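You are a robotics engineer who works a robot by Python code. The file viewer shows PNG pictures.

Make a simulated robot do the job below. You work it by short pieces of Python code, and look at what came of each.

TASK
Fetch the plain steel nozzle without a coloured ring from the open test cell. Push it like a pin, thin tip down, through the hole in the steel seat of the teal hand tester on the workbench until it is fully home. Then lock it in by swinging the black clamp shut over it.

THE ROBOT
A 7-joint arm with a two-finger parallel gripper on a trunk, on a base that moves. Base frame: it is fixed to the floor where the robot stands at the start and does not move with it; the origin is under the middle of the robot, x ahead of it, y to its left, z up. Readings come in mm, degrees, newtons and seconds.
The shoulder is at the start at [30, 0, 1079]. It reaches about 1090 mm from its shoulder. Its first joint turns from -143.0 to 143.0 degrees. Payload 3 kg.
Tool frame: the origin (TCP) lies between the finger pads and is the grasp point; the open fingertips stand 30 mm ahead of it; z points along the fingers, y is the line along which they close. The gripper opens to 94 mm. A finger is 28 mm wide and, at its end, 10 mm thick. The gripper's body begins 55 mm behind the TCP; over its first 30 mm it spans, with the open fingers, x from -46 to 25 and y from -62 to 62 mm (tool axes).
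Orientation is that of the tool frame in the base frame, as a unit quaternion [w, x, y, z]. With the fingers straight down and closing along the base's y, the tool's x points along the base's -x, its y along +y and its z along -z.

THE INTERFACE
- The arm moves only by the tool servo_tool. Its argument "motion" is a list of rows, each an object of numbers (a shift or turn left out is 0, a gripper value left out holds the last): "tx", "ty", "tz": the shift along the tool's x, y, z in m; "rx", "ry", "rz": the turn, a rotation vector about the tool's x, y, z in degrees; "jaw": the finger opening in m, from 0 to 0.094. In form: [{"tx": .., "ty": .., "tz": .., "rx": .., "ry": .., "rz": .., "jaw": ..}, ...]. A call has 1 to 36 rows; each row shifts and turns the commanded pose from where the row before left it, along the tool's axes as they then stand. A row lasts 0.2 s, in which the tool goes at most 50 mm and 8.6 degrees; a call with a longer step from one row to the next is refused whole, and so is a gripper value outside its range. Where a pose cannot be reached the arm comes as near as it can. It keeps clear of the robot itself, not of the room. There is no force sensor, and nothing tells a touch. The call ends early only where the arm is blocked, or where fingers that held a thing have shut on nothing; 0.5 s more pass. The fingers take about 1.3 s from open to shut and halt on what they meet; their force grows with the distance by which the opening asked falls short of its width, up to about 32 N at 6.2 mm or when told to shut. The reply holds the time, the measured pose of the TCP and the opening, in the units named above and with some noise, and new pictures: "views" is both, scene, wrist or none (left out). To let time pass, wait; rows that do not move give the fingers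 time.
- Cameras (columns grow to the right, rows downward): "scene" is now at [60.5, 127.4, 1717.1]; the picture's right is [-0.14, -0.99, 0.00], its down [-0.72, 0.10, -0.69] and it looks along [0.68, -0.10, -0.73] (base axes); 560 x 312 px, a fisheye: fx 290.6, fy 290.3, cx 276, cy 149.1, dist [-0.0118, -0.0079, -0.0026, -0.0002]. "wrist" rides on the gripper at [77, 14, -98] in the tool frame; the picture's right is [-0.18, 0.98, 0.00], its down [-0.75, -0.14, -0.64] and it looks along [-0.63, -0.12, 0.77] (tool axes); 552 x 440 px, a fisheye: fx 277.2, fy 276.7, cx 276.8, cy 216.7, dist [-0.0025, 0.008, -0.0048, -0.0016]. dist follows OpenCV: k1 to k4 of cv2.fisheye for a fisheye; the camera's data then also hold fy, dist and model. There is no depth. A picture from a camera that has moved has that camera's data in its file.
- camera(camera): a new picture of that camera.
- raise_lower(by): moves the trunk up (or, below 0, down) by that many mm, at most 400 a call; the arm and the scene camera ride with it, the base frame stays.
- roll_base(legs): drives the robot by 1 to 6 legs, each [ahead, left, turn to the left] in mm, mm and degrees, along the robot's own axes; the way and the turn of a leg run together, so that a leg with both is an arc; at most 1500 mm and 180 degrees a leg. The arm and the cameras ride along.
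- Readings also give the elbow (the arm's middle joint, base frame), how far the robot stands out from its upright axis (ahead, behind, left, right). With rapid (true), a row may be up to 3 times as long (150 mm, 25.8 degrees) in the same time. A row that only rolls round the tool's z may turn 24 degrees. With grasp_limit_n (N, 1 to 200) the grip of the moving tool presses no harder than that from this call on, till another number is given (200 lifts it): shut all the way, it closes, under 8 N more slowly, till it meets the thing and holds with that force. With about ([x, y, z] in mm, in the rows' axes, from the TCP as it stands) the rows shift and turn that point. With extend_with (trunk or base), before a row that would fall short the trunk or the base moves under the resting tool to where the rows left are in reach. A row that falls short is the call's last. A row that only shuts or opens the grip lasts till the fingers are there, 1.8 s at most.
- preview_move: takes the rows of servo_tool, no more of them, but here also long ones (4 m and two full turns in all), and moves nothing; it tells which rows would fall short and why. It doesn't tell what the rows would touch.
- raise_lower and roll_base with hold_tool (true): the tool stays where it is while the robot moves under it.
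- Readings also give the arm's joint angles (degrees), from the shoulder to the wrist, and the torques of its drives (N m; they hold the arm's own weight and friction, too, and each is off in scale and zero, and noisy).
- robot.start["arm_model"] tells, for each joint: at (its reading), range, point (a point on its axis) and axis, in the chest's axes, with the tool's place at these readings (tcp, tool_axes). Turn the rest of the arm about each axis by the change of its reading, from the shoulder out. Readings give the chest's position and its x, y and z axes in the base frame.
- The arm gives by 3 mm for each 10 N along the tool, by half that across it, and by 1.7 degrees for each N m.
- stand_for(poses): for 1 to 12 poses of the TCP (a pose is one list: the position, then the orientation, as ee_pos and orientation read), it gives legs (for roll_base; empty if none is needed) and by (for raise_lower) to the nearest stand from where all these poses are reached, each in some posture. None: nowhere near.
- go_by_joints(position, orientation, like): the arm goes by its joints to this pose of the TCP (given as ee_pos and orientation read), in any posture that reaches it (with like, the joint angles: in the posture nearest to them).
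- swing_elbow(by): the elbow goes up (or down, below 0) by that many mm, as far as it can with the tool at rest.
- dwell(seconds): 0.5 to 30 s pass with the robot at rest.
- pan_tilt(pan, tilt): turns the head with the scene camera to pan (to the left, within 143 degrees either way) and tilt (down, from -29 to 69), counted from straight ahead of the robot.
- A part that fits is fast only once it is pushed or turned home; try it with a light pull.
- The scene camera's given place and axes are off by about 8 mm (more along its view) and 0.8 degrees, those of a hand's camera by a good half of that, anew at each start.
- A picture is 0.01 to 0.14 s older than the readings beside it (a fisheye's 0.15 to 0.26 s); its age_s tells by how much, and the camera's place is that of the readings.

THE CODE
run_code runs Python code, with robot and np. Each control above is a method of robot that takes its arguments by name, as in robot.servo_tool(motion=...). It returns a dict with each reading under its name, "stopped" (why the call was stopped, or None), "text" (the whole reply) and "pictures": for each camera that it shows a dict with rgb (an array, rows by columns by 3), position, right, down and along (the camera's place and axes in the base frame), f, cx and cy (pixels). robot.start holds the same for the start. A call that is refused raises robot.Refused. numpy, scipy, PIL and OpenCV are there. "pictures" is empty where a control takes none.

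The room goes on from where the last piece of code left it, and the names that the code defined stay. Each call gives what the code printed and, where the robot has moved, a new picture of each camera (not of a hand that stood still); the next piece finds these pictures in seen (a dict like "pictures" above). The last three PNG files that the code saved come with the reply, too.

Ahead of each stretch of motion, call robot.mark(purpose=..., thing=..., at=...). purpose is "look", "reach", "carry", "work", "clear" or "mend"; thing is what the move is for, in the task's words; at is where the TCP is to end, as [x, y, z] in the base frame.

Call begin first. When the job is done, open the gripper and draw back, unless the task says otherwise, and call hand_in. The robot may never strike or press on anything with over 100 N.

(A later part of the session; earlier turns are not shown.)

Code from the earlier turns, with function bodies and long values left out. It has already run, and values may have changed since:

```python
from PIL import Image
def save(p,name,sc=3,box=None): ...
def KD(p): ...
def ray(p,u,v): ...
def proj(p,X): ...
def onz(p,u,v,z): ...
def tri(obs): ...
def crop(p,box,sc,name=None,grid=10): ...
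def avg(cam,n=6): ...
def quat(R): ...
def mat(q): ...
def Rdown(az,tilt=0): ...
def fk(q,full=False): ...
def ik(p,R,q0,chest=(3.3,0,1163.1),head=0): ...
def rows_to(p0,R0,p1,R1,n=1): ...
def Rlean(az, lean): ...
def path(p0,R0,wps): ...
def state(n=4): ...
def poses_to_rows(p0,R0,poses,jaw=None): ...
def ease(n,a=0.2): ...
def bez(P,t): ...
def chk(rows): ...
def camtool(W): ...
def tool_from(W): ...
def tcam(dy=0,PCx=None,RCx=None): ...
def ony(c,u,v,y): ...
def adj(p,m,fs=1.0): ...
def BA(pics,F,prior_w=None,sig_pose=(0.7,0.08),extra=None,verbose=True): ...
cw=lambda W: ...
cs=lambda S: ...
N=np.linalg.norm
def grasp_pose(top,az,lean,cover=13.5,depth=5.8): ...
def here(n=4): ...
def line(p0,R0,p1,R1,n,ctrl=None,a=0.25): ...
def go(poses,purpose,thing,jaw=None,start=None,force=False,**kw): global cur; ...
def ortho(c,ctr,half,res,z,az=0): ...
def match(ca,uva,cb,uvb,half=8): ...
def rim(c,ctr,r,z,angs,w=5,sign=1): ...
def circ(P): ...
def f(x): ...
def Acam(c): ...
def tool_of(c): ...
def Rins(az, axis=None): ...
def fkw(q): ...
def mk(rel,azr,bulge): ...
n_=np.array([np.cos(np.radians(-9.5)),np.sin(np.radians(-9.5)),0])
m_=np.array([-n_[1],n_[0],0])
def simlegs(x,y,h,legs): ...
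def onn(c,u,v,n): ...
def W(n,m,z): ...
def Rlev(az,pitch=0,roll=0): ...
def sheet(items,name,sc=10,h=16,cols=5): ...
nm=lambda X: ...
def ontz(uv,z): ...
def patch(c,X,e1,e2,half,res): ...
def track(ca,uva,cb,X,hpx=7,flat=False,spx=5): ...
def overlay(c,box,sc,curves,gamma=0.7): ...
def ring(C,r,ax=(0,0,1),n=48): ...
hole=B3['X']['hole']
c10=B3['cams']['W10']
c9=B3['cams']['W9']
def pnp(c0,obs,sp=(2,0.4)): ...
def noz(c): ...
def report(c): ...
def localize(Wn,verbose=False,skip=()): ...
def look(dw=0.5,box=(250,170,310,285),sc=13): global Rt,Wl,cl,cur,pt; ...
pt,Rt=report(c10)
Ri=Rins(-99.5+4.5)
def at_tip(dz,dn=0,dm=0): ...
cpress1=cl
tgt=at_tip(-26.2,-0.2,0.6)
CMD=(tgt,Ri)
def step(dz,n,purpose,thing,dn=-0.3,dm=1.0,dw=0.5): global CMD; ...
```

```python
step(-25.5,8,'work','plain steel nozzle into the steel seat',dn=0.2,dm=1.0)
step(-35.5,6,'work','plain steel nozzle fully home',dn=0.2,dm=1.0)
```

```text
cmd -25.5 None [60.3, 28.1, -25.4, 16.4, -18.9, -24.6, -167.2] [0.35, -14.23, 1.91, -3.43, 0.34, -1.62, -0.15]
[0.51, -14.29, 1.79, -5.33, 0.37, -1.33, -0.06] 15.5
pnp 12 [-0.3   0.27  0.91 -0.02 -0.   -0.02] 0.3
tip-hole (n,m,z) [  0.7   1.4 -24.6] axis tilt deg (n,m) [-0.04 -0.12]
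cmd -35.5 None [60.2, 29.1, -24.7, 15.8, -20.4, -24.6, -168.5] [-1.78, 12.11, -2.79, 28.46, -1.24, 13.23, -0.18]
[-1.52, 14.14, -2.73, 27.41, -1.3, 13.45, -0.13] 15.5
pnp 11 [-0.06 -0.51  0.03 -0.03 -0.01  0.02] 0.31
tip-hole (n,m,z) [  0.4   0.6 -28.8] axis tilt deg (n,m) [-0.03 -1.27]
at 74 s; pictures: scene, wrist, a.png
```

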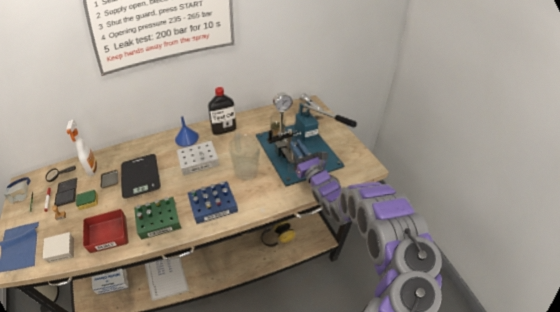

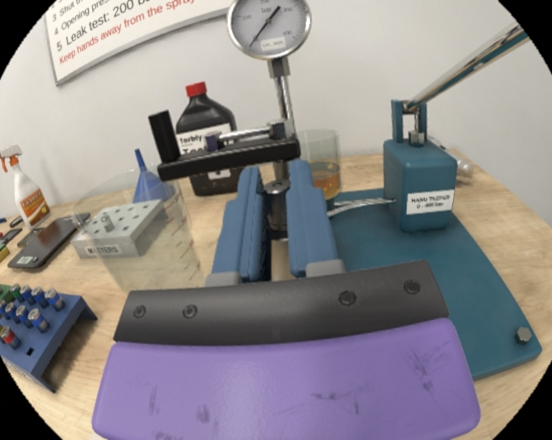

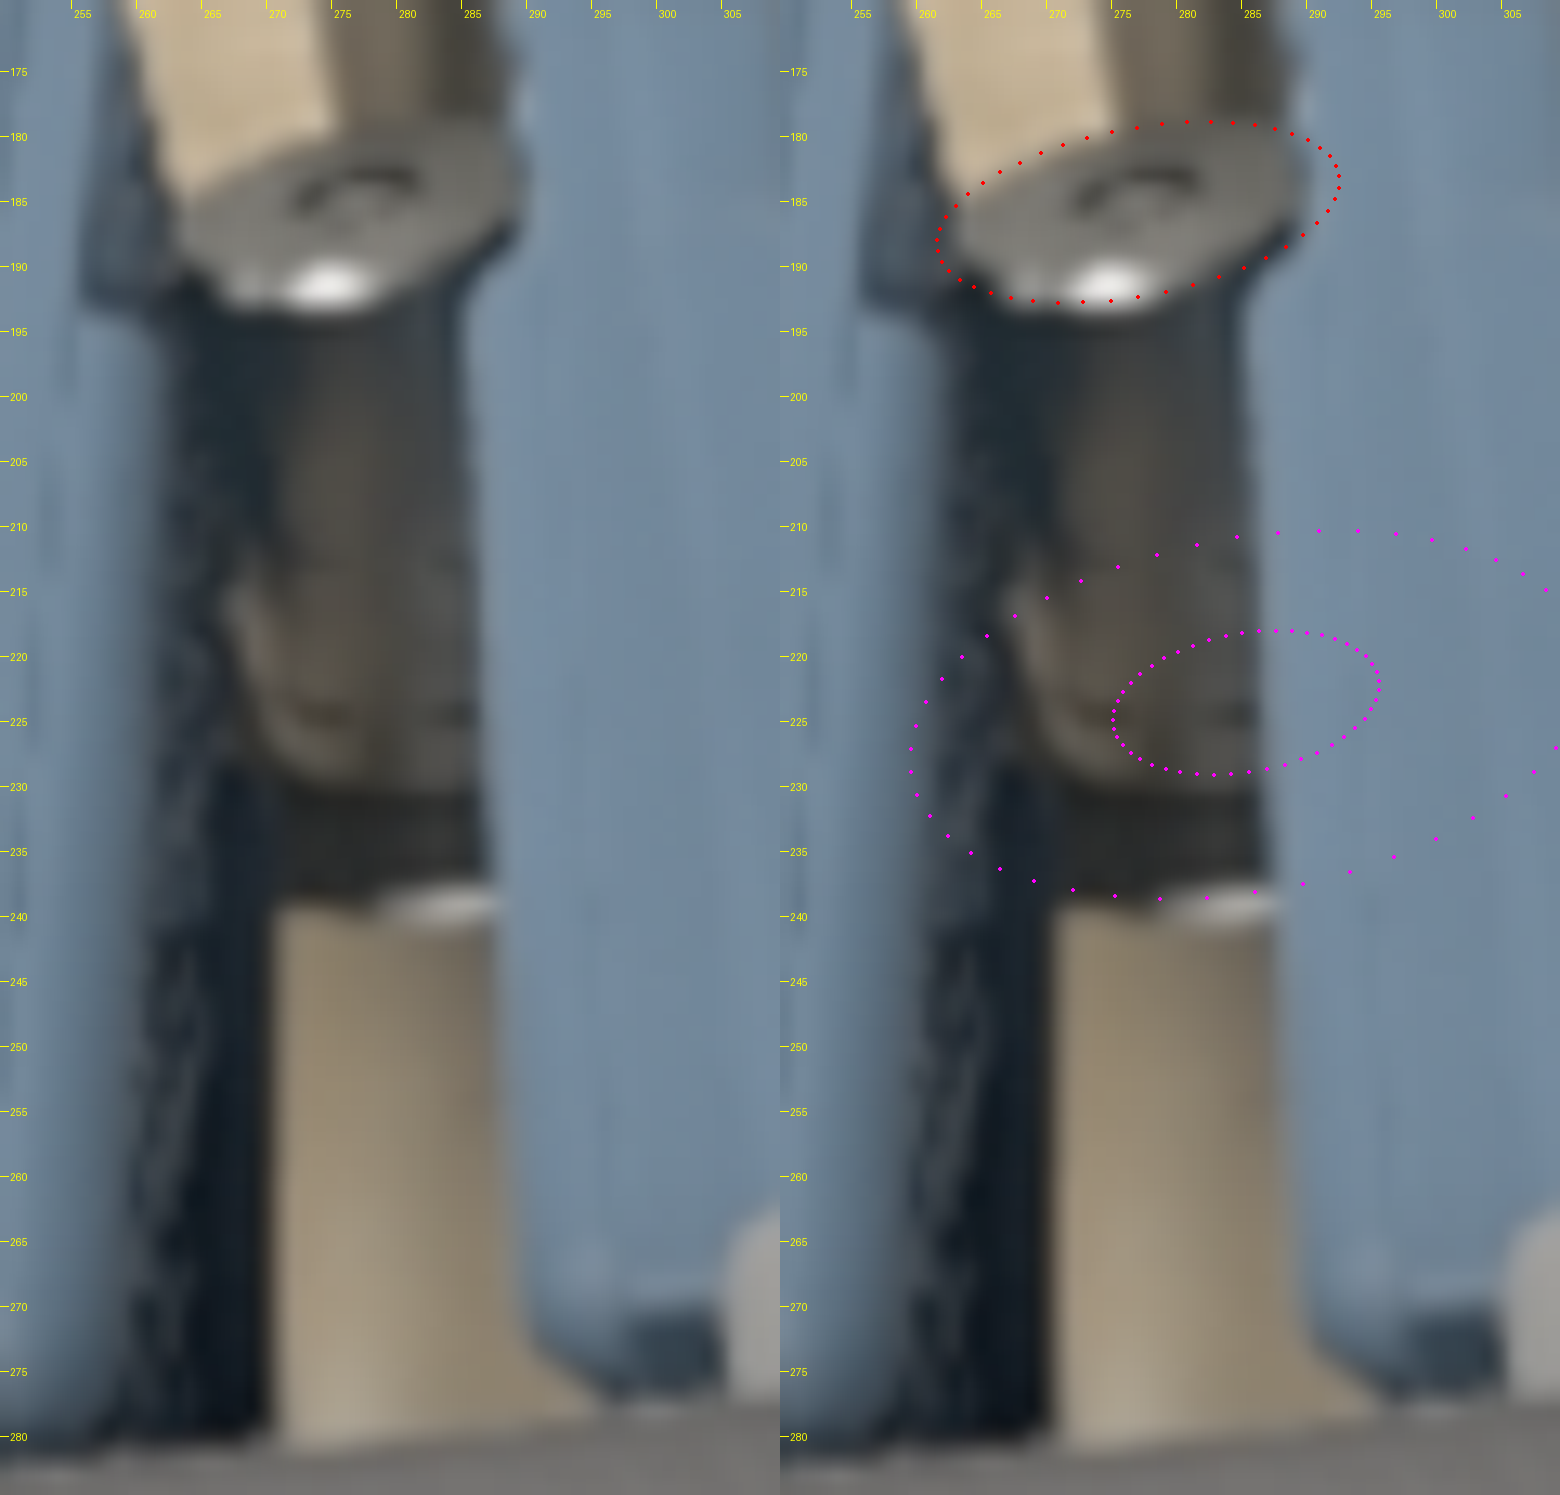

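```python
tgt=at_tip(-29,0.2,1.0)
rows=poses_to_rows(CMD[0],CMD[1],line(CMD[0],CMD[1],tgt,Ri,3))+[dict(jaw=0.040)]
robot.mark(purpose='clear',thing='plain steel nozzle',at=[round(float(x),1) for x in tgt])
cur=robot.servo_tool(motion=rows);print(cur['text']);CMD=(tgt,Ri)
look(0.5,box=(240,160,320,260),sc=12)
Wrel=Wl;crel=cl
crop(Wl,(130,95,330,200),9,'b.png')
```

```text
time_s: 74.8
ee_pos: [-1179.7, -2075.6, 1028.9]
orientation: [0.559, 0.439, -0.48, 0.514]
opening: 40.3
joint angles: [59.9, 28.5, -25.0, 16.3, -19.3, -24.6, -167.5]
joint torques: [0.87, -13.21, 1.96, -3.94, 0.38, -0.87, -0.08]
elbow: [-1101.5, -1713.0, 1175.9]
joints allow a turn about the tool's z of: [340.0, 0.0]
trunk travel left (down, up): [-170.0, 220.0]
robot x, y, heading: [-786.3, -1378.8, -104.3]
stands out: [807.0, 288.0, 255.0, 301.0]
chest position: [-788.9, -1384.2, 1162.3]
chest axes: [[-0.2483, -0.9687, -0.0026], [0.9687, -0.2483, 0.0016], [-0.0023, -0.0021, 1.0]]
head pan, tilt: [-18.0, 42.0]
[0.73, -14.1, 1.88, -4.17, 0.39, -1.03, -0.11] 40.3
pnp 11 [-0.56 -0.6   0.61 -0.03 -0.09  0.07] 0.33
tip-hole (n,m,z) [  0.8   0.6 -28.4] axis tilt deg (n,m) [ 0.16 -0.17]
at 75 s; pictures: scene, wrist, a.png, b.png
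```

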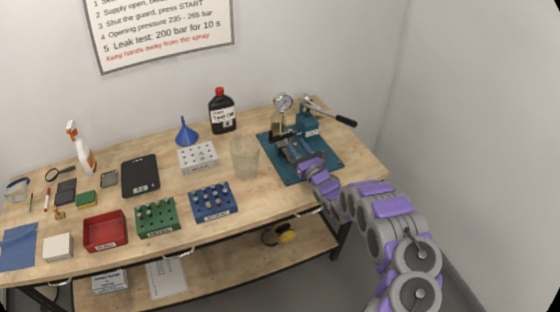

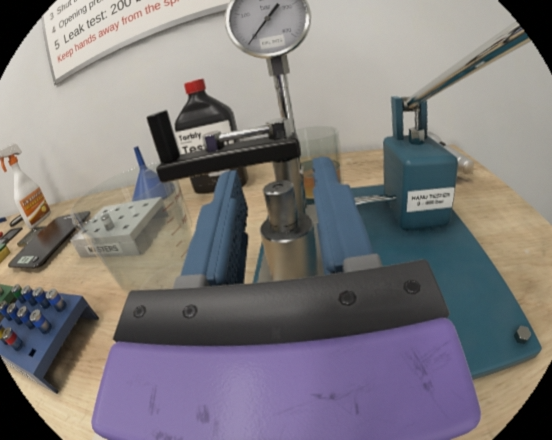

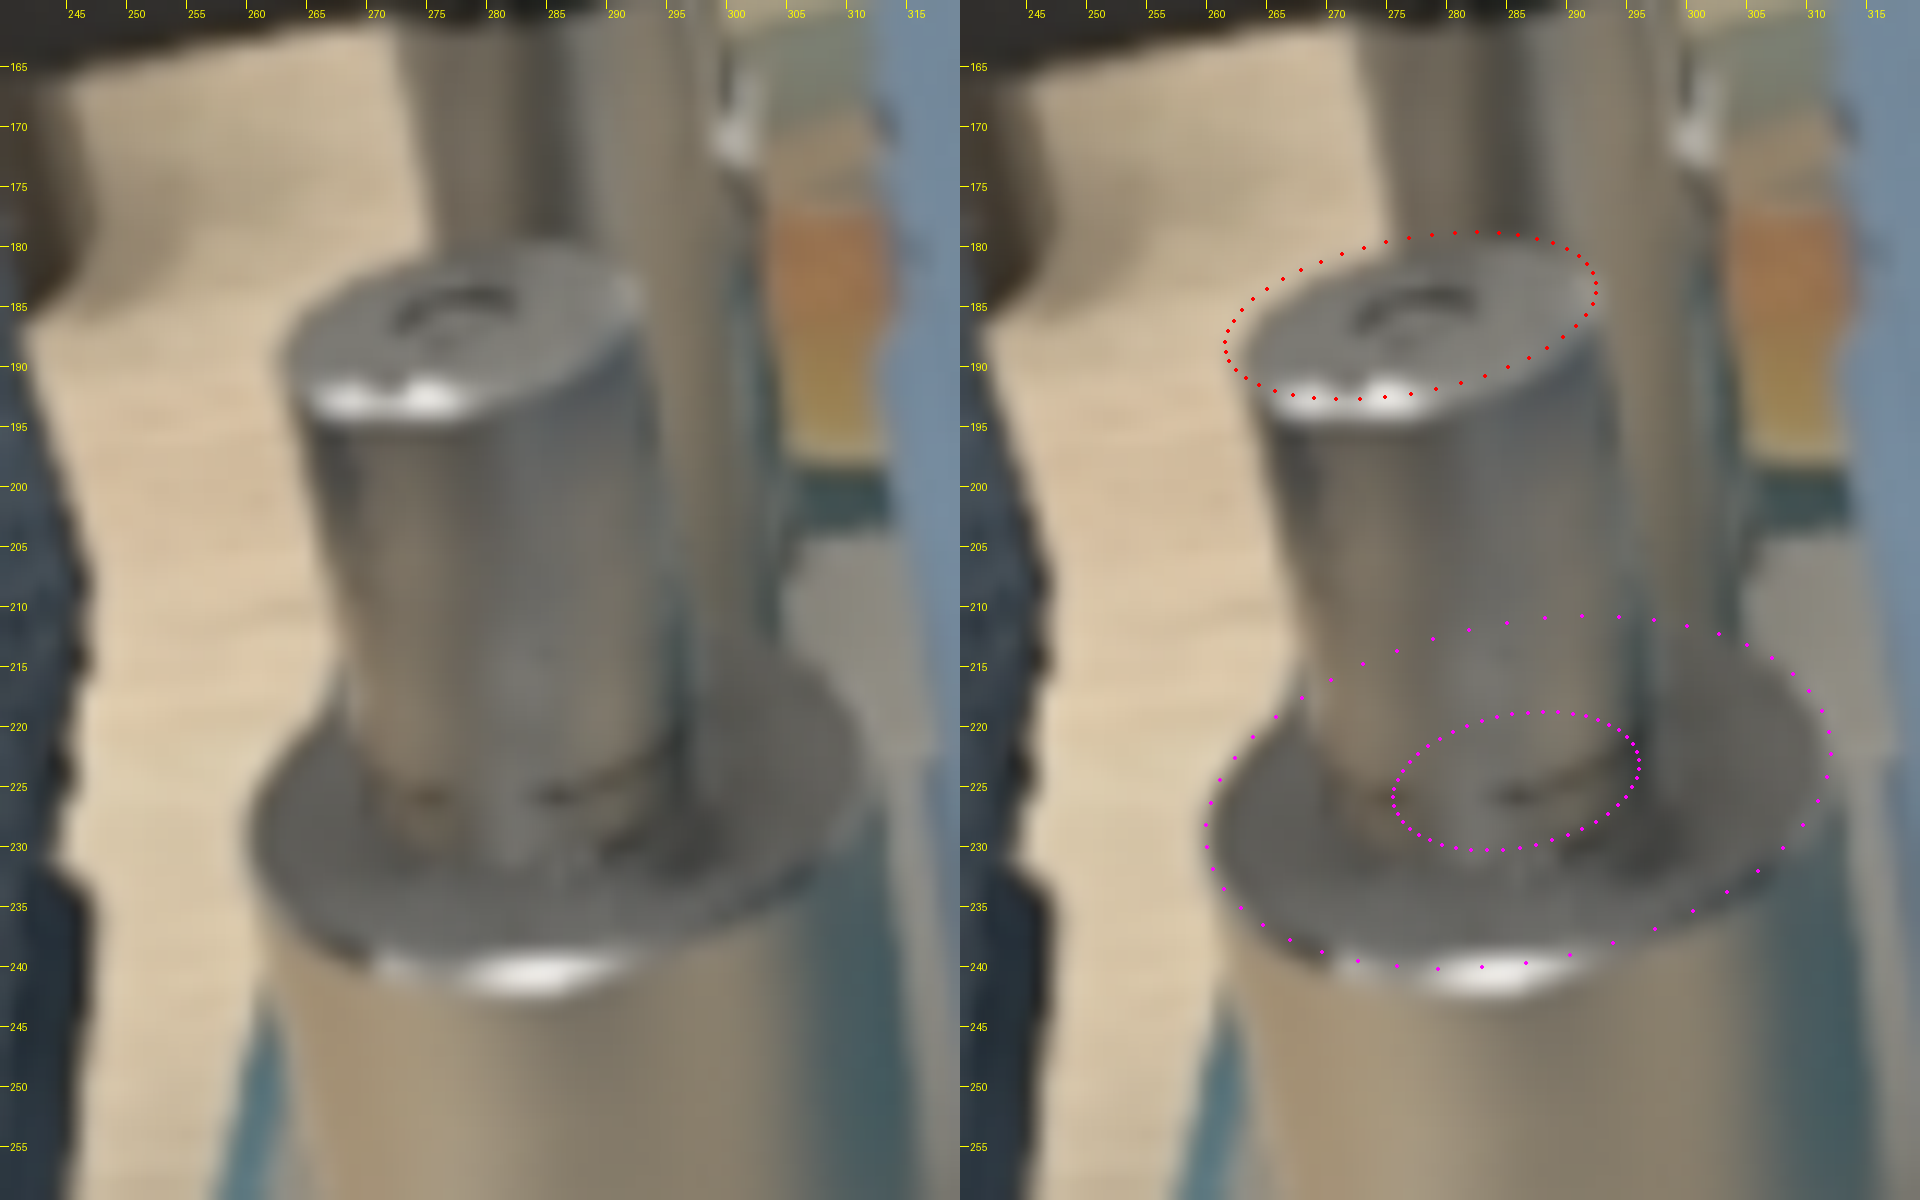

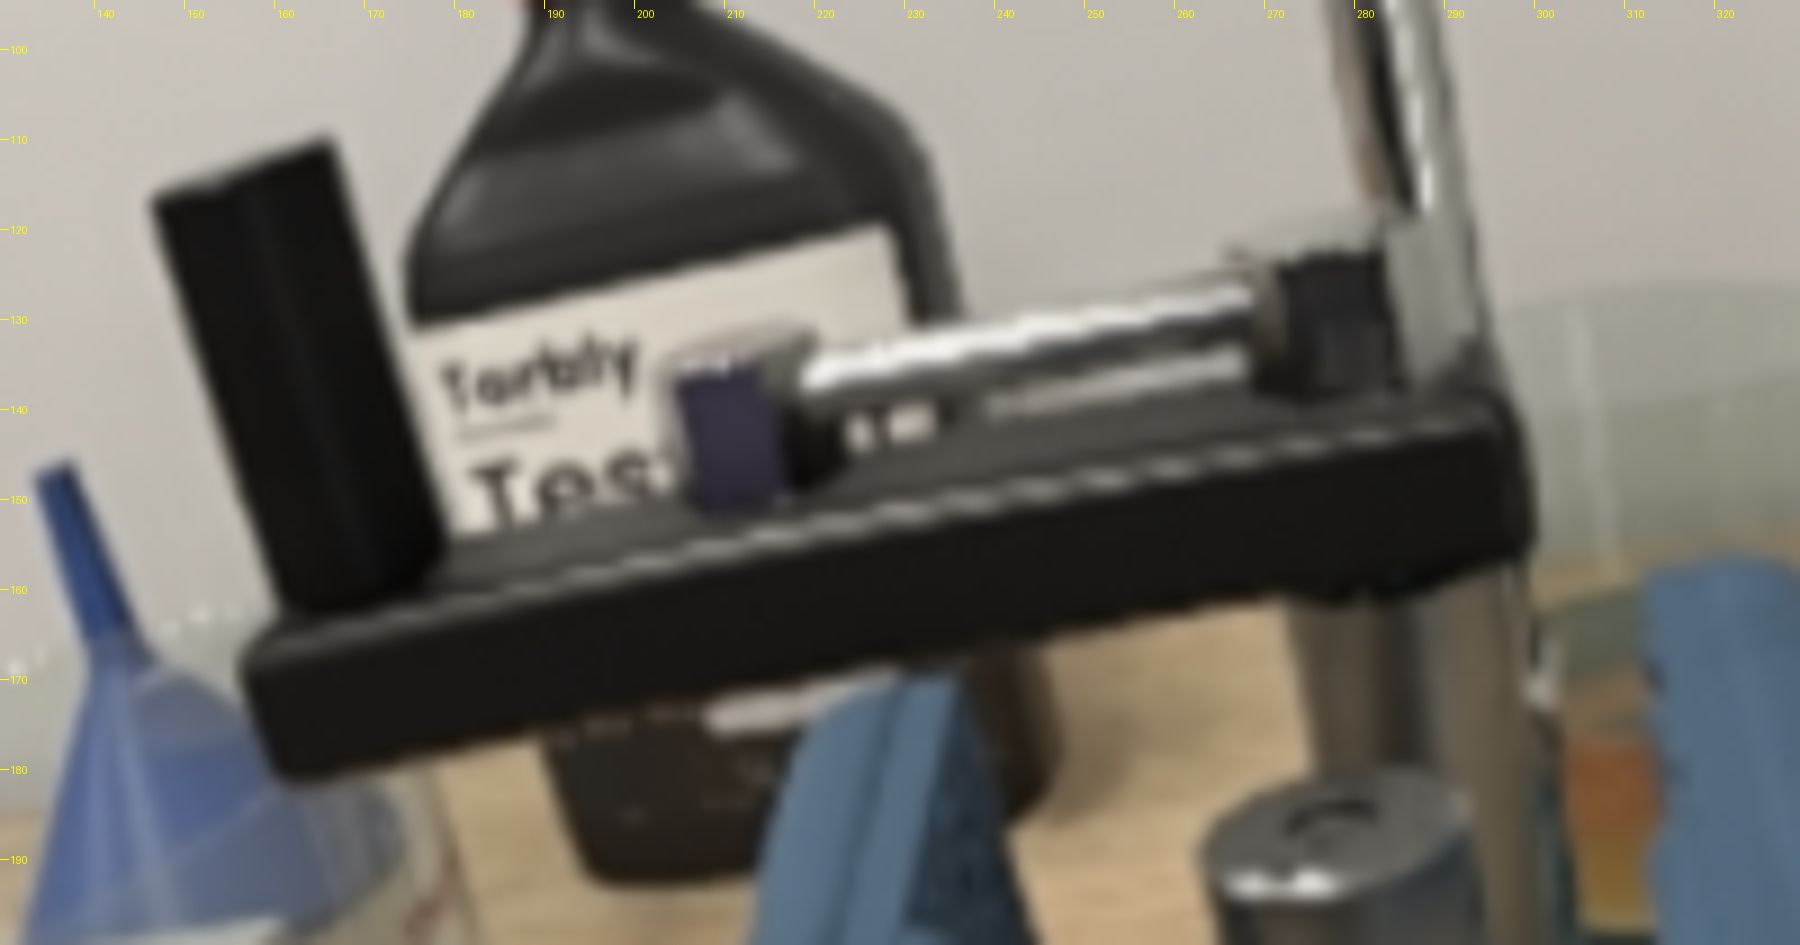

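```python
piv,e=tri([(c9,353.5,130),(crel,278.5,120.8)]);print('pivot',nm(piv),e)
kn,e=tri([(c9,251,117.5),(crel,156.3,113.5),(c10,170.6,161.6)]);print('knob top',nm(kn),e)
nut,e=tri([(c9,299.5,137),(crel,211,133.3)]);print('nut',nm(nut),e)
def onm(c,u,v,m):
    o,d=ray(c,u,v);return o+d*(m-o@m_)/(d@m_)
print('knob sides',nm(onm(crel,146.3,117,kn@m_)),nm(onm(crel,166.5,110,kn@m_)),'base',nm(onm(crel,169.8,158,kn@m_)))
print('post',nm(onm(crel,273.5,170,piv@m_)),nm(onm(crel,299,167,piv@m_)),nm(onm(c9,346,180,piv@m_)),nm(onm(c9,366,180,piv@m_)))
for z in(1049,): print('bar front top',nm(onz(crel,157.5,167,z)),nm(onz(crel,295,141.5,z)))
mf=onz(crel,157.5,167,1049)@m_;print('bar bottom',nm(onm(crel,161.5,182,mf)),'pad bottom',nm(onm(crel,215,176,nut@m_+8)))
print('nozzle top',nm(onm(crel,277.7,186.7,hole@m_+0.7)))
rad=N((kn-piv)[:2]);a0=np.degrees(np.arctan2((kn-piv)@m_,(kn-piv)@n_));a1=np.degrees(np.arctan2((hole-piv)@m_,(hole-piv)@n_));print(rad,a0,a1)
```

```text
pivot [ -819.8 -2316.   1059.1] [0.2, 0.2]
knob top [ -738.3 -2307.2  1083.1] [0.3, 0.4, 0.4]
nut [ -774.1 -2308.6  1060.1] [0.1, 0.1]
knob sides [ -729.  -2307.2  1083. ] [ -746.8 -2307.2  1083.6] base [ -737.9 -2307.2  1048.8]
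post [ -809.9 -2316.   1024. ] [ -828.3 -2316.   1023.9] [ -810.  -2316.   1013.6] [ -828.5 -2316.   1011.7]
bar front top [ -736.7 -2289.9  1049. ] [ -830.2 -2294.3  1049. ]
bar bottom [ -735.6 -2289.9  1037.7] pad bottom [ -771.9 -2300.6  1031.5]
nozzle top [ -819.3 -2268.   1032.4]
81.90101639815038 6.176555711550195 89.93952650768674
at 75 s; pictures: none, as the robot has not moved
```

```python
piv=W(-819.4,-2312.5,1060);rad=N((kn-piv)[:2]);a0=np.degrees(np.arctan2((kn-piv)@m_,(kn-piv)@n_));print(rad,a0)
Rk=Rlev(-99.5+8,7)
def kpose(a,R_=None):
    R_=Rk if R_ is None else R_
    k=piv+W(rad*np.cos(np.radians(a)),rad*np.sin(np.radians(a)),0);k[2]=1080.5;return k-R_[:,2]*2
k0=kpose(a0)
ps=line(pt,Rt,k0,Rk,12,ctrl=[pt+W(0,4,50),W(-800,-2230,1085),k0+W(-2,75,2),k0+W(-4,40,0)],a=0.2)
for q,Rq in ps: print(nm(q),nm(q+Rq@np.array([-14,22,30])))
print(robot.preview_move(motion=poses_to_rows(pt,Rt,ps+[(kpose(a),Rk) for a in range(10,100,10)]))['text'])
```

```text
81.23384794607423 3.7251035931251426
[ -821.  -2242.3  1035.6] [ -840.3 -2275.7  1026. ]
[ -818.8 -2240.5  1049.8] [ -838.  -2273.8  1039.6]
[ -812.  -2238.1  1063.8] [ -831.  -2271.2  1052.8]
[ -801.4 -2236.6  1072.7] [ -820.3 -2269.5  1060.9]
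[ -788.3 -2236.9  1078. ] [ -807.1 -2269.6  1065.3]
[ -774.5 -2239.7  1080.7] [ -793.1 -2272.2  1067.2]
[ -761.7 -2245.8  1081.7] [ -780.2 -2278.   1067.4]
[ -751.5 -2255.6  1081.7] [ -769.7 -2287.4  1066.6]
[ -744.5 -2268.9  1081.3] [ -762.6 -2300.5  1065.4]
[ -740.7 -2285.5  1080.9] [ -758.7 -2316.8  1064.2]
[ -739.2 -2299.2  1080.8] [ -757.1 -2330.2  1063.5]
[ -738.6 -2305.3  1080.7] [ -756.5 -2336.1  1063.2]
every row is in reach
at 75 s; pictures: scene, wrist
```

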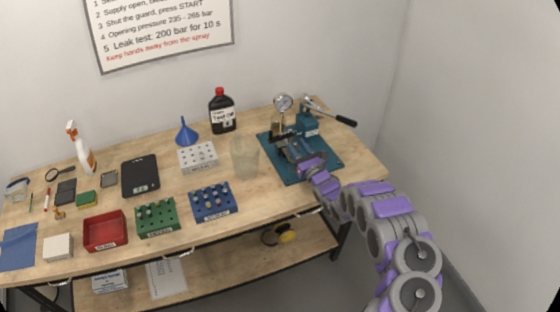

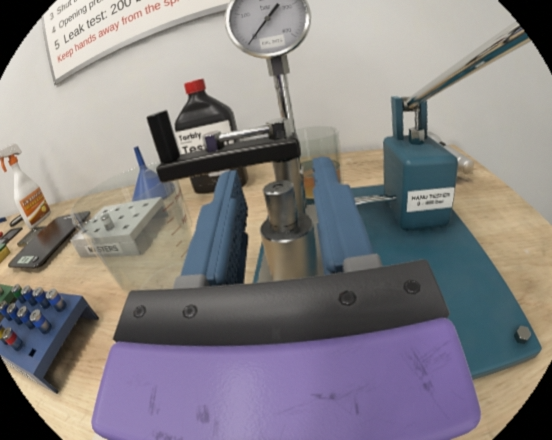

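```python
def kpose(a,R_=None):
    R_=Rk if R_ is None else R_
    k=piv+W(rad*np.cos(np.radians(a)),rad*np.sin(np.radians(a)),0);k[2]=1081.5;return k-R_[:,2]*2
k0=kpose(a0)
ps=line(pt,Rt,k0,Rk,12,ctrl=[pt+W(0,4,50),W(-800,-2230,1085),k0+W(0,75,2),k0+W(-3,42,0)],a=0.2)
go(ps,'reach','knob of the black clamp',jaw=45,start=(pt,Rt))
cur=robot.dwell(seconds=0.5);print(cur['joint torques'])
Wk=avg('wrist',8);ck=localize(Wk,skip=('knob',));pt,Rt=tool_of(ck);print(nm(pt),nm(k0),'knob top in tool',Rt.T@(kn-pt))
overlay(ck,(180,120,440,290),7,[(ring(kn,8.75),(255,0,0))]).save('a.png')
```

```text
time_s: 78.9
ee_pos: [-1107.4, -2151.5, 1083.1]
orientation: [-0.477, -0.521, 0.537, -0.462]
opening: 45.6
joint angles: [52.1, 23.1, -28.3, 15.6, -15.4, -16.1, -153.6]
joint torques: [0.36, -12.94, 5.25, -4.22, 0.62, -0.91, -0.11]
elbow: [-1026.0, -1766.2, 1266.4]
joints allow a turn about the tool's z of: [330.0, -10.0]
trunk travel left (down, up): [-170.0, 220.0]
robot x, y, heading: [-786.3, -1378.8, -104.3]
stands out: [864.0, 288.0, 255.0, 269.0]
chest position: [-788.1, -1383.6, 1163.0]
chest axes: [[-0.2484, -0.9687, -0.0028], [0.9687, -0.2484, 0.0009], [-0.0016, -0.0025, 1.0]]
head pan, tilt: [-18.0, 42.0]
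[0.64, -13.81, 5.1, -4.12, 0.62, -0.86, -0.14]
pnp 10 [ 0.6  -0.87 -0.86 -0.18 -0.04 -0.09] 0.39
[ -738.2 -2306.1  1083.7] [ -738.6 -2305.3  1081.7] knob top in tool [-0.47  0.32  1.19]
at 79 s; pictures: scene, wrist, a.png
```

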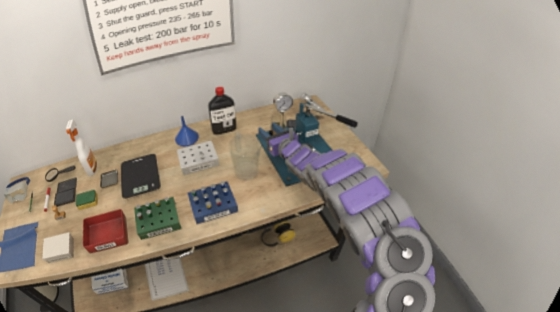

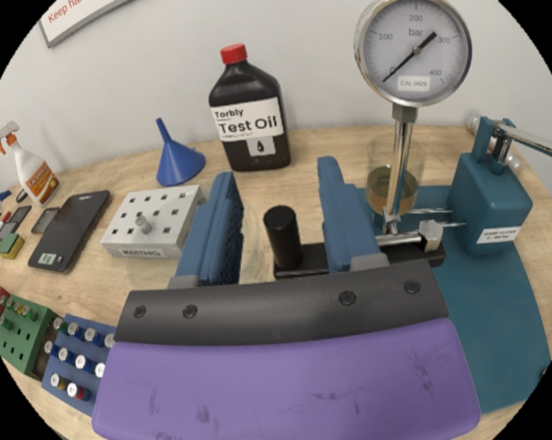

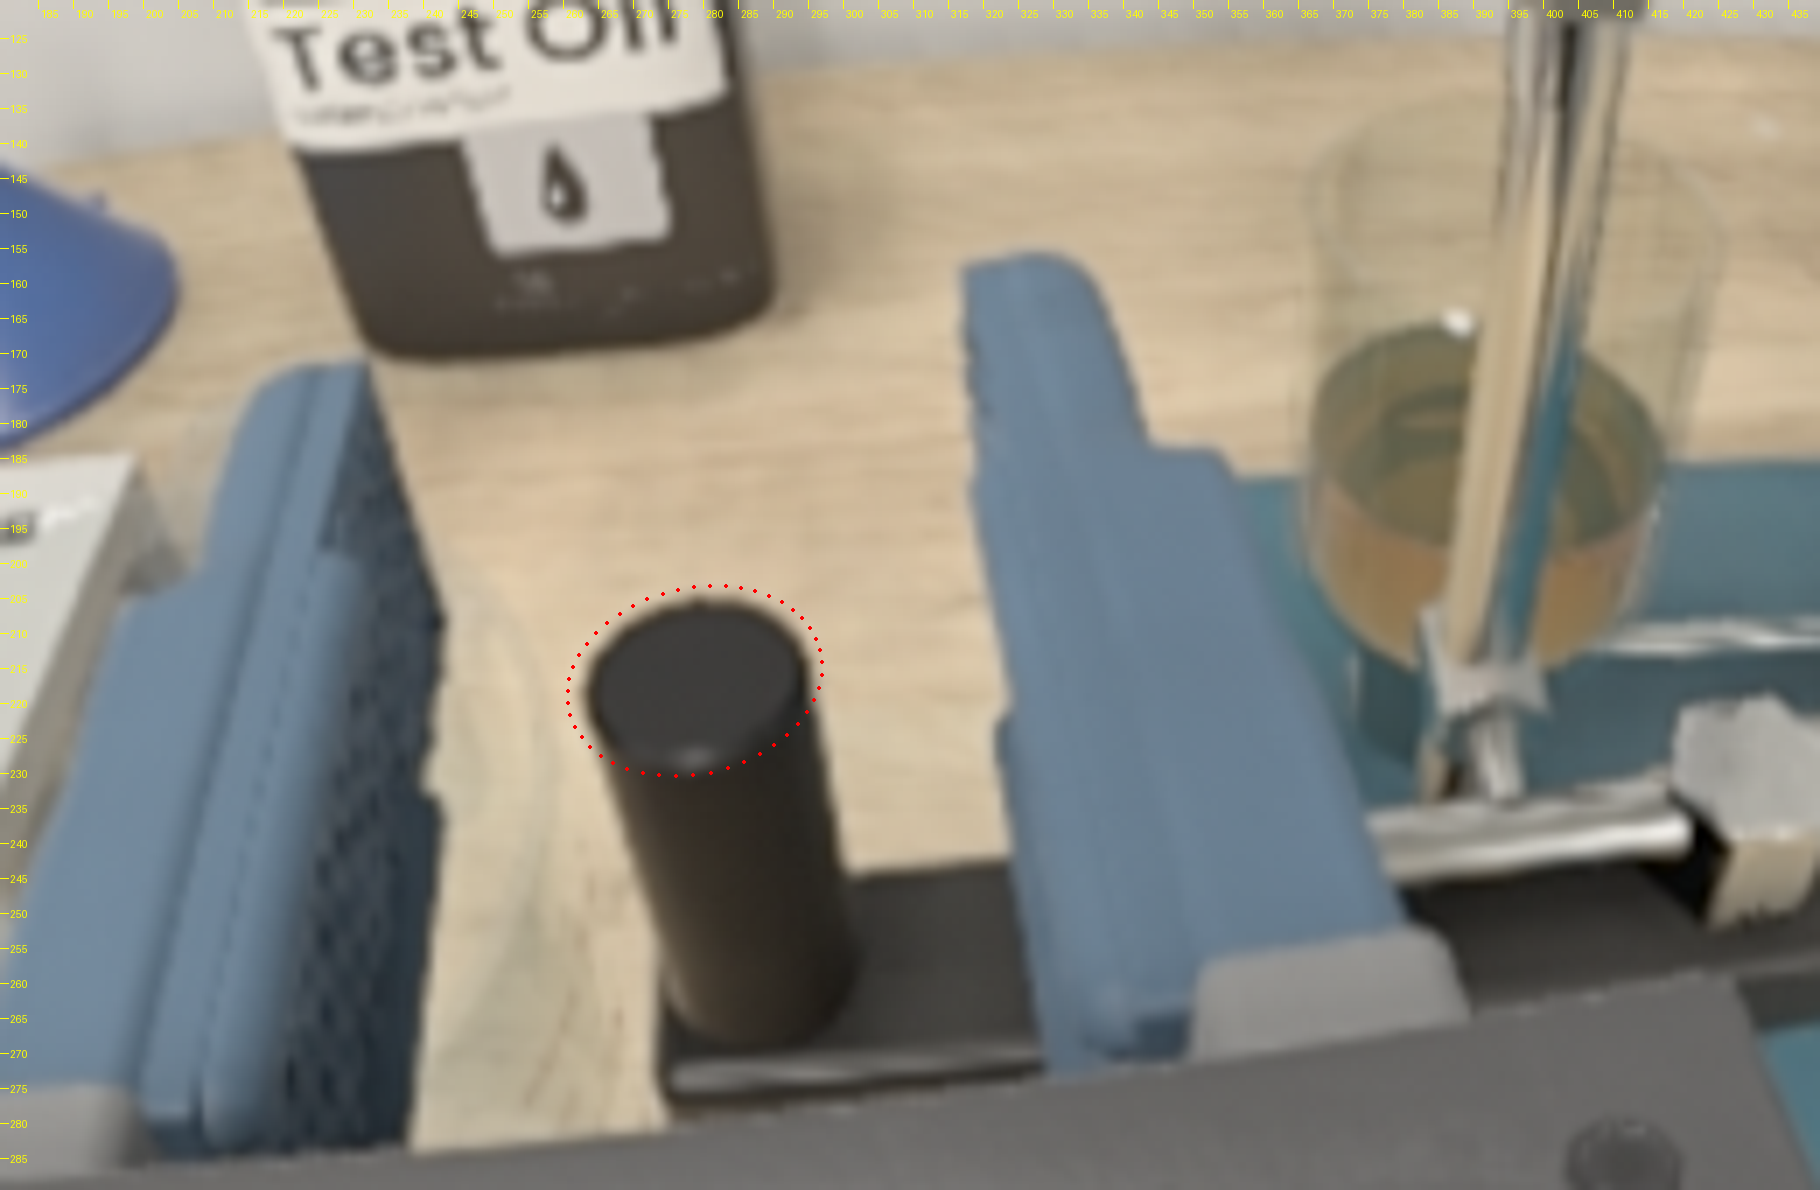

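```python
pv3,e=tri([(c9,353.5,130),(crel,278.5,120.8),(ck,429.3,229.5)]);print(nm(pv3),e)
kn3,e=tri([(c9,251,117.5),(crel,156.3,113.5),(c10,170.6,161.6),(ck,279,217)]);print(nm(kn3),e)
piv=pv3;kn=kn3;rad=N((kn-piv)[:2]);a0=np.degrees(np.arctan2((kn-piv)@m_,(kn-piv)@n_));a1=np.degrees(np.arctan2((hole-piv)@m_,(hole-piv)@n_));print(rad,a0,a1)
k0=kpose(a0)
rows=poses_to_rows(pt,Rt,[(k0,Rk)],jaw=0)+[dict(jaw=0.0)]
robot.mark(purpose='reach',thing='knob of the black clamp',at=[round(float(x),1) for x in k0])
cur=robot.servo_tool(motion=rows,grasp_limit_n=15);print(cur['opening'],cur['joint torques'])
if 8<cur['opening']<22:
    ps=[(kpose(a0+(60-a0)*t),Rk) for t in ease(13,0.2)]
    go(ps,'work','black clamp',start=(k0,Rk));CMD=ps[-1]
    Wk2=avg('wrist',6);crop(Wk2,(180,100,440,290),7,'a.png')
```

```text
[ -819.5 -2315.8  1059. ] [0.4, 0.2, 0.6]
[ -738.6 -2306.7  1083.1] [0.3, 0.3, 0.4, 0.1]
81.46376896675554 6.419823777850925 90.24040054256614
29.3 [1.3, -13.87, 5.42, -4.87, 0.6, -0.96, -0.11]
at 81 s; pictures: scene, wrist
```

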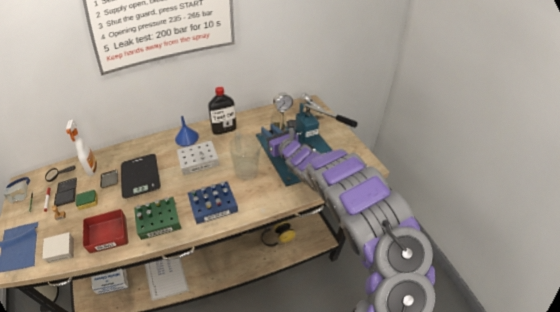

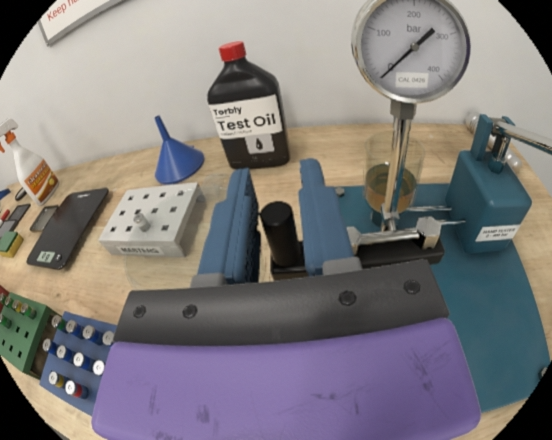

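```python
cur=robot.dwell(seconds=0.6);print(cur['opening'],cur['joint torques'],nm(np.array(cur['ee_pos'])),nm(k0))
Wk1=avg('wrist',6);crop(Wk1,(180,120,440,290),7,'a.png')
```

```text
20.6 [-0.28, -13.44, 3.68, -5.69, 0.45, -1.49, -0.03] [ -738.7 -2304.5  1080.5] [ -738.8 -2304.8  1081.7]
at 81 s; pictures: scene, wrist, a.png
```

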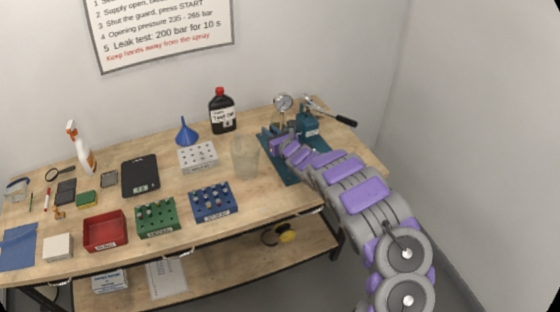

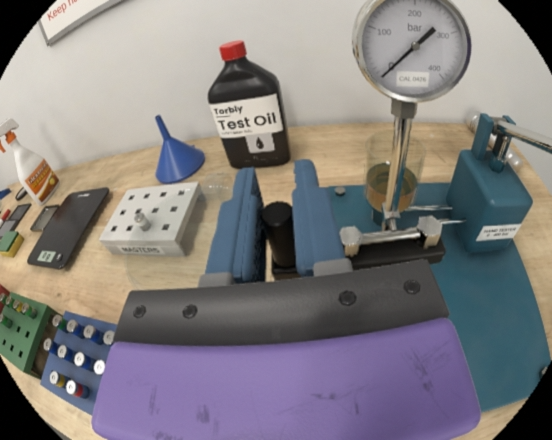

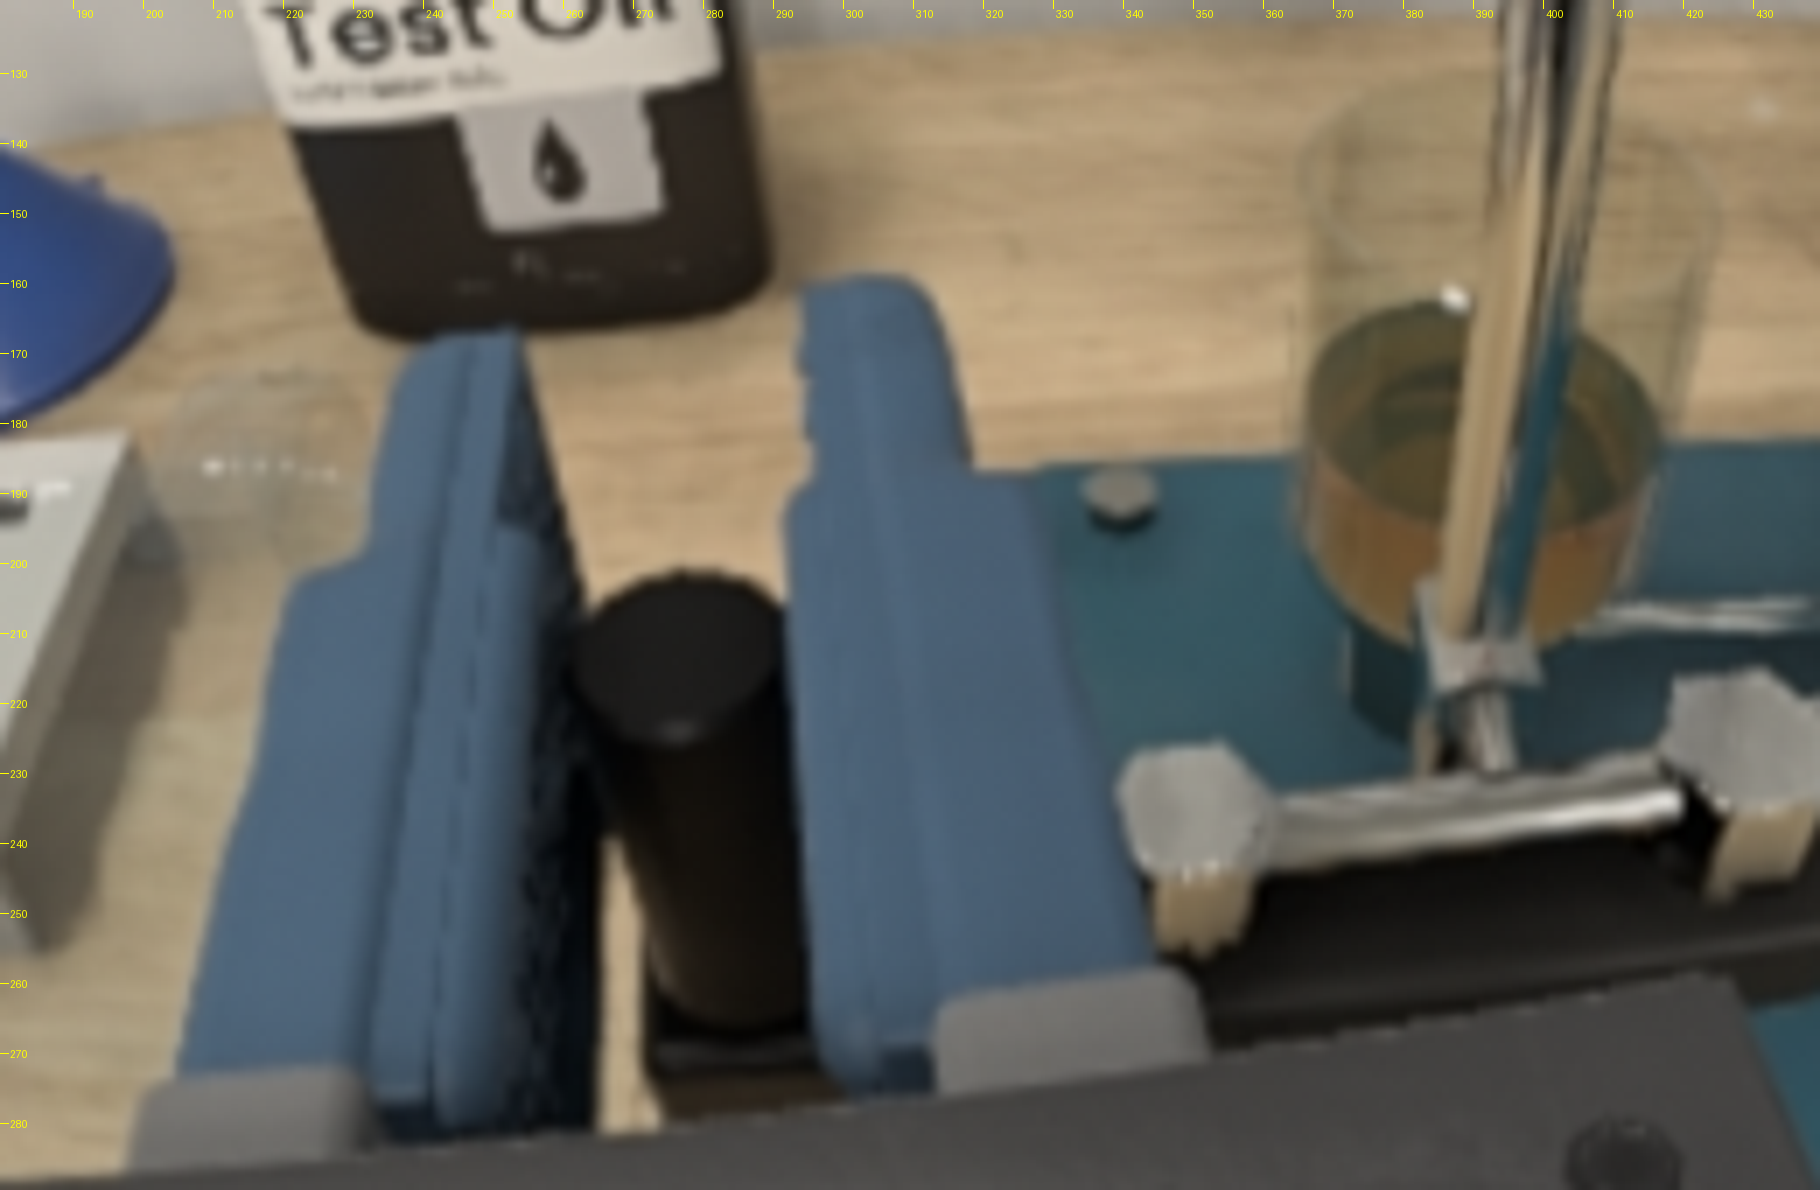

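```python
ps=[(kpose(a0+(21-a0)*t),Rk) for t in ease(5,0.25)]
go(ps,'work','black clamp',start=(k0,Rk));CMD=ps[-1]
Wk2=avg('wrist',6);crop(Wk2,(180,120,440,290),7,'a.png');print(nm(np.array(cur['ee_pos'])),nm(CMD[0]))
```

```text
time_s: 82.8
ee_pos: [-1110.1, -2130.3, 1081.0]
orientation: [-0.475, -0.524, 0.534, -0.463]
opening: 20.2
joint angles: [51.9, 21.9, -28.7, 17.5, -14.4, -18.1, -152.3]
joint torques: [2.41, -15.16, 7.97, -3.01, 1.23, 0.09, -0.1]
elbow: [-1018.3, -1757.9, 1275.3]
joints allow a turn about the tool's z of: [330.0, -20.0]
trunk travel left (down, up): [-170.0, 220.0]
robot x, y, heading: [-786.3, -1378.8, -104.3]
stands out: [841.0, 288.0, 255.0, 269.0]
chest position: [-787.1, -1385.4, 1162.1]
chest axes: [[-0.2483, -0.9687, -0.0029], [0.9687, -0.2483, 0.0003], [-0.001, -0.0027, 1.0]]
head pan, tilt: [-18.0, 42.0]
[ -743.3 -2284.3  1081. ] [ -743.7 -2284.7  1081.7]
at 83 s; pictures: scene, wrist, a.png
```

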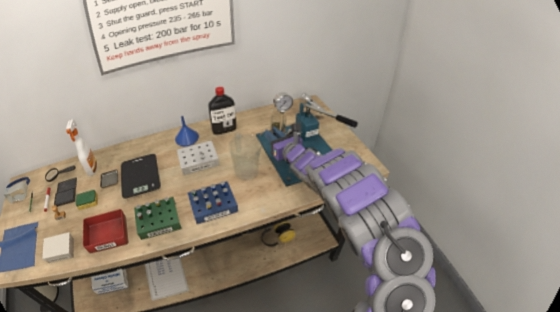

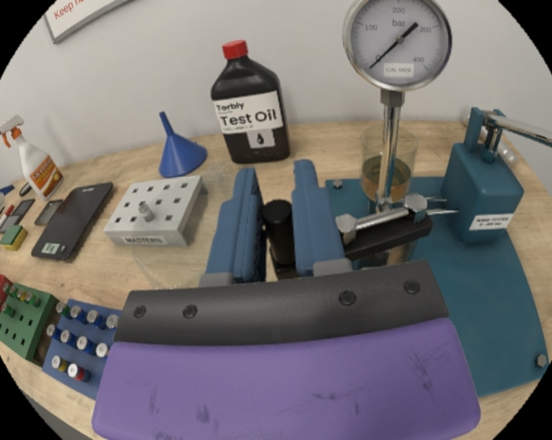

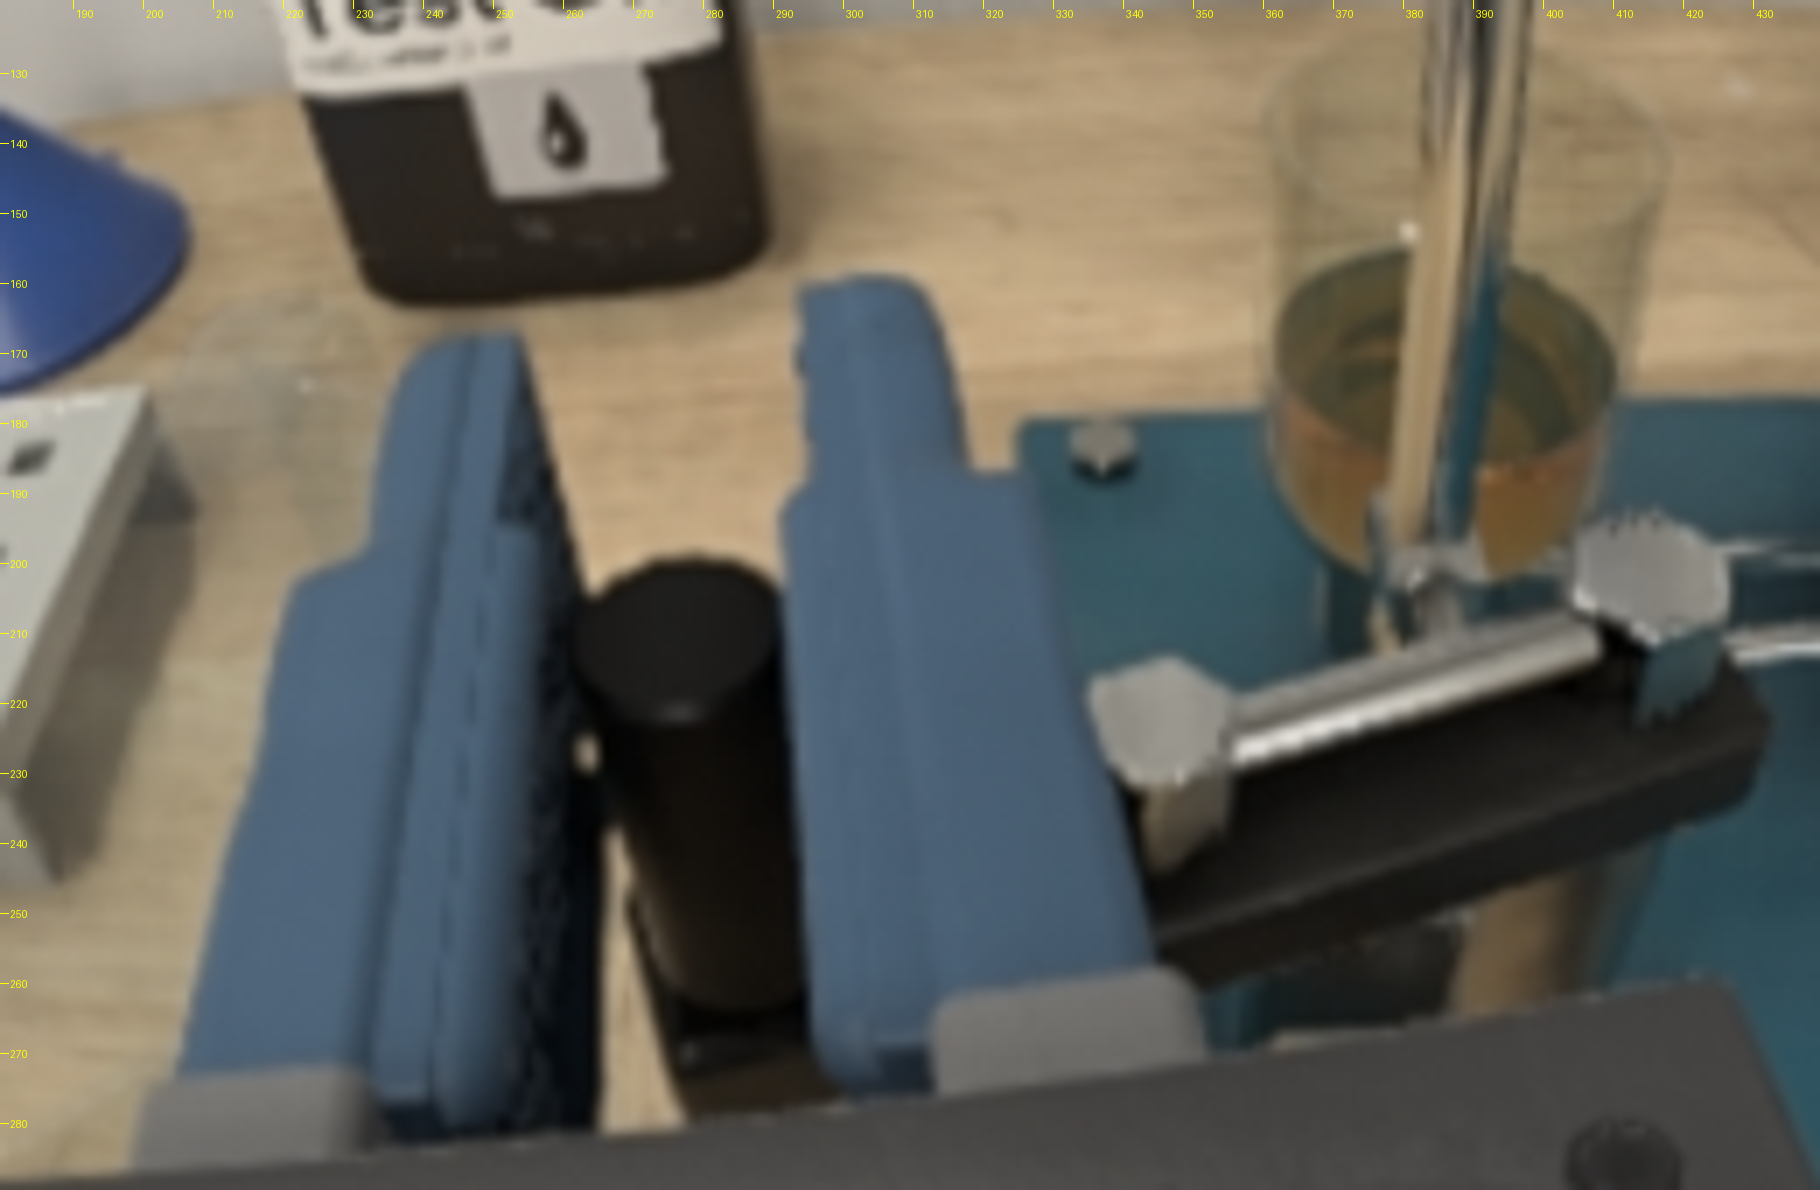

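```python
padc=piv+(kn-piv)*46.3/rad
cv=[(ring(np.r_[padc[:2],1033.2],10),(255,0,0))]
a=overlay(cpress1,(190,155,250,190),16,[]);b=overlay(cpress1,(190,155,250,190),16,cv)
im=Image.new('RGB',(1920,a.height));im.paste(a,(0,0));im.paste(b,(960,0));im.save('a.png')
```

```text
at 83 s; pictures: a.png
```

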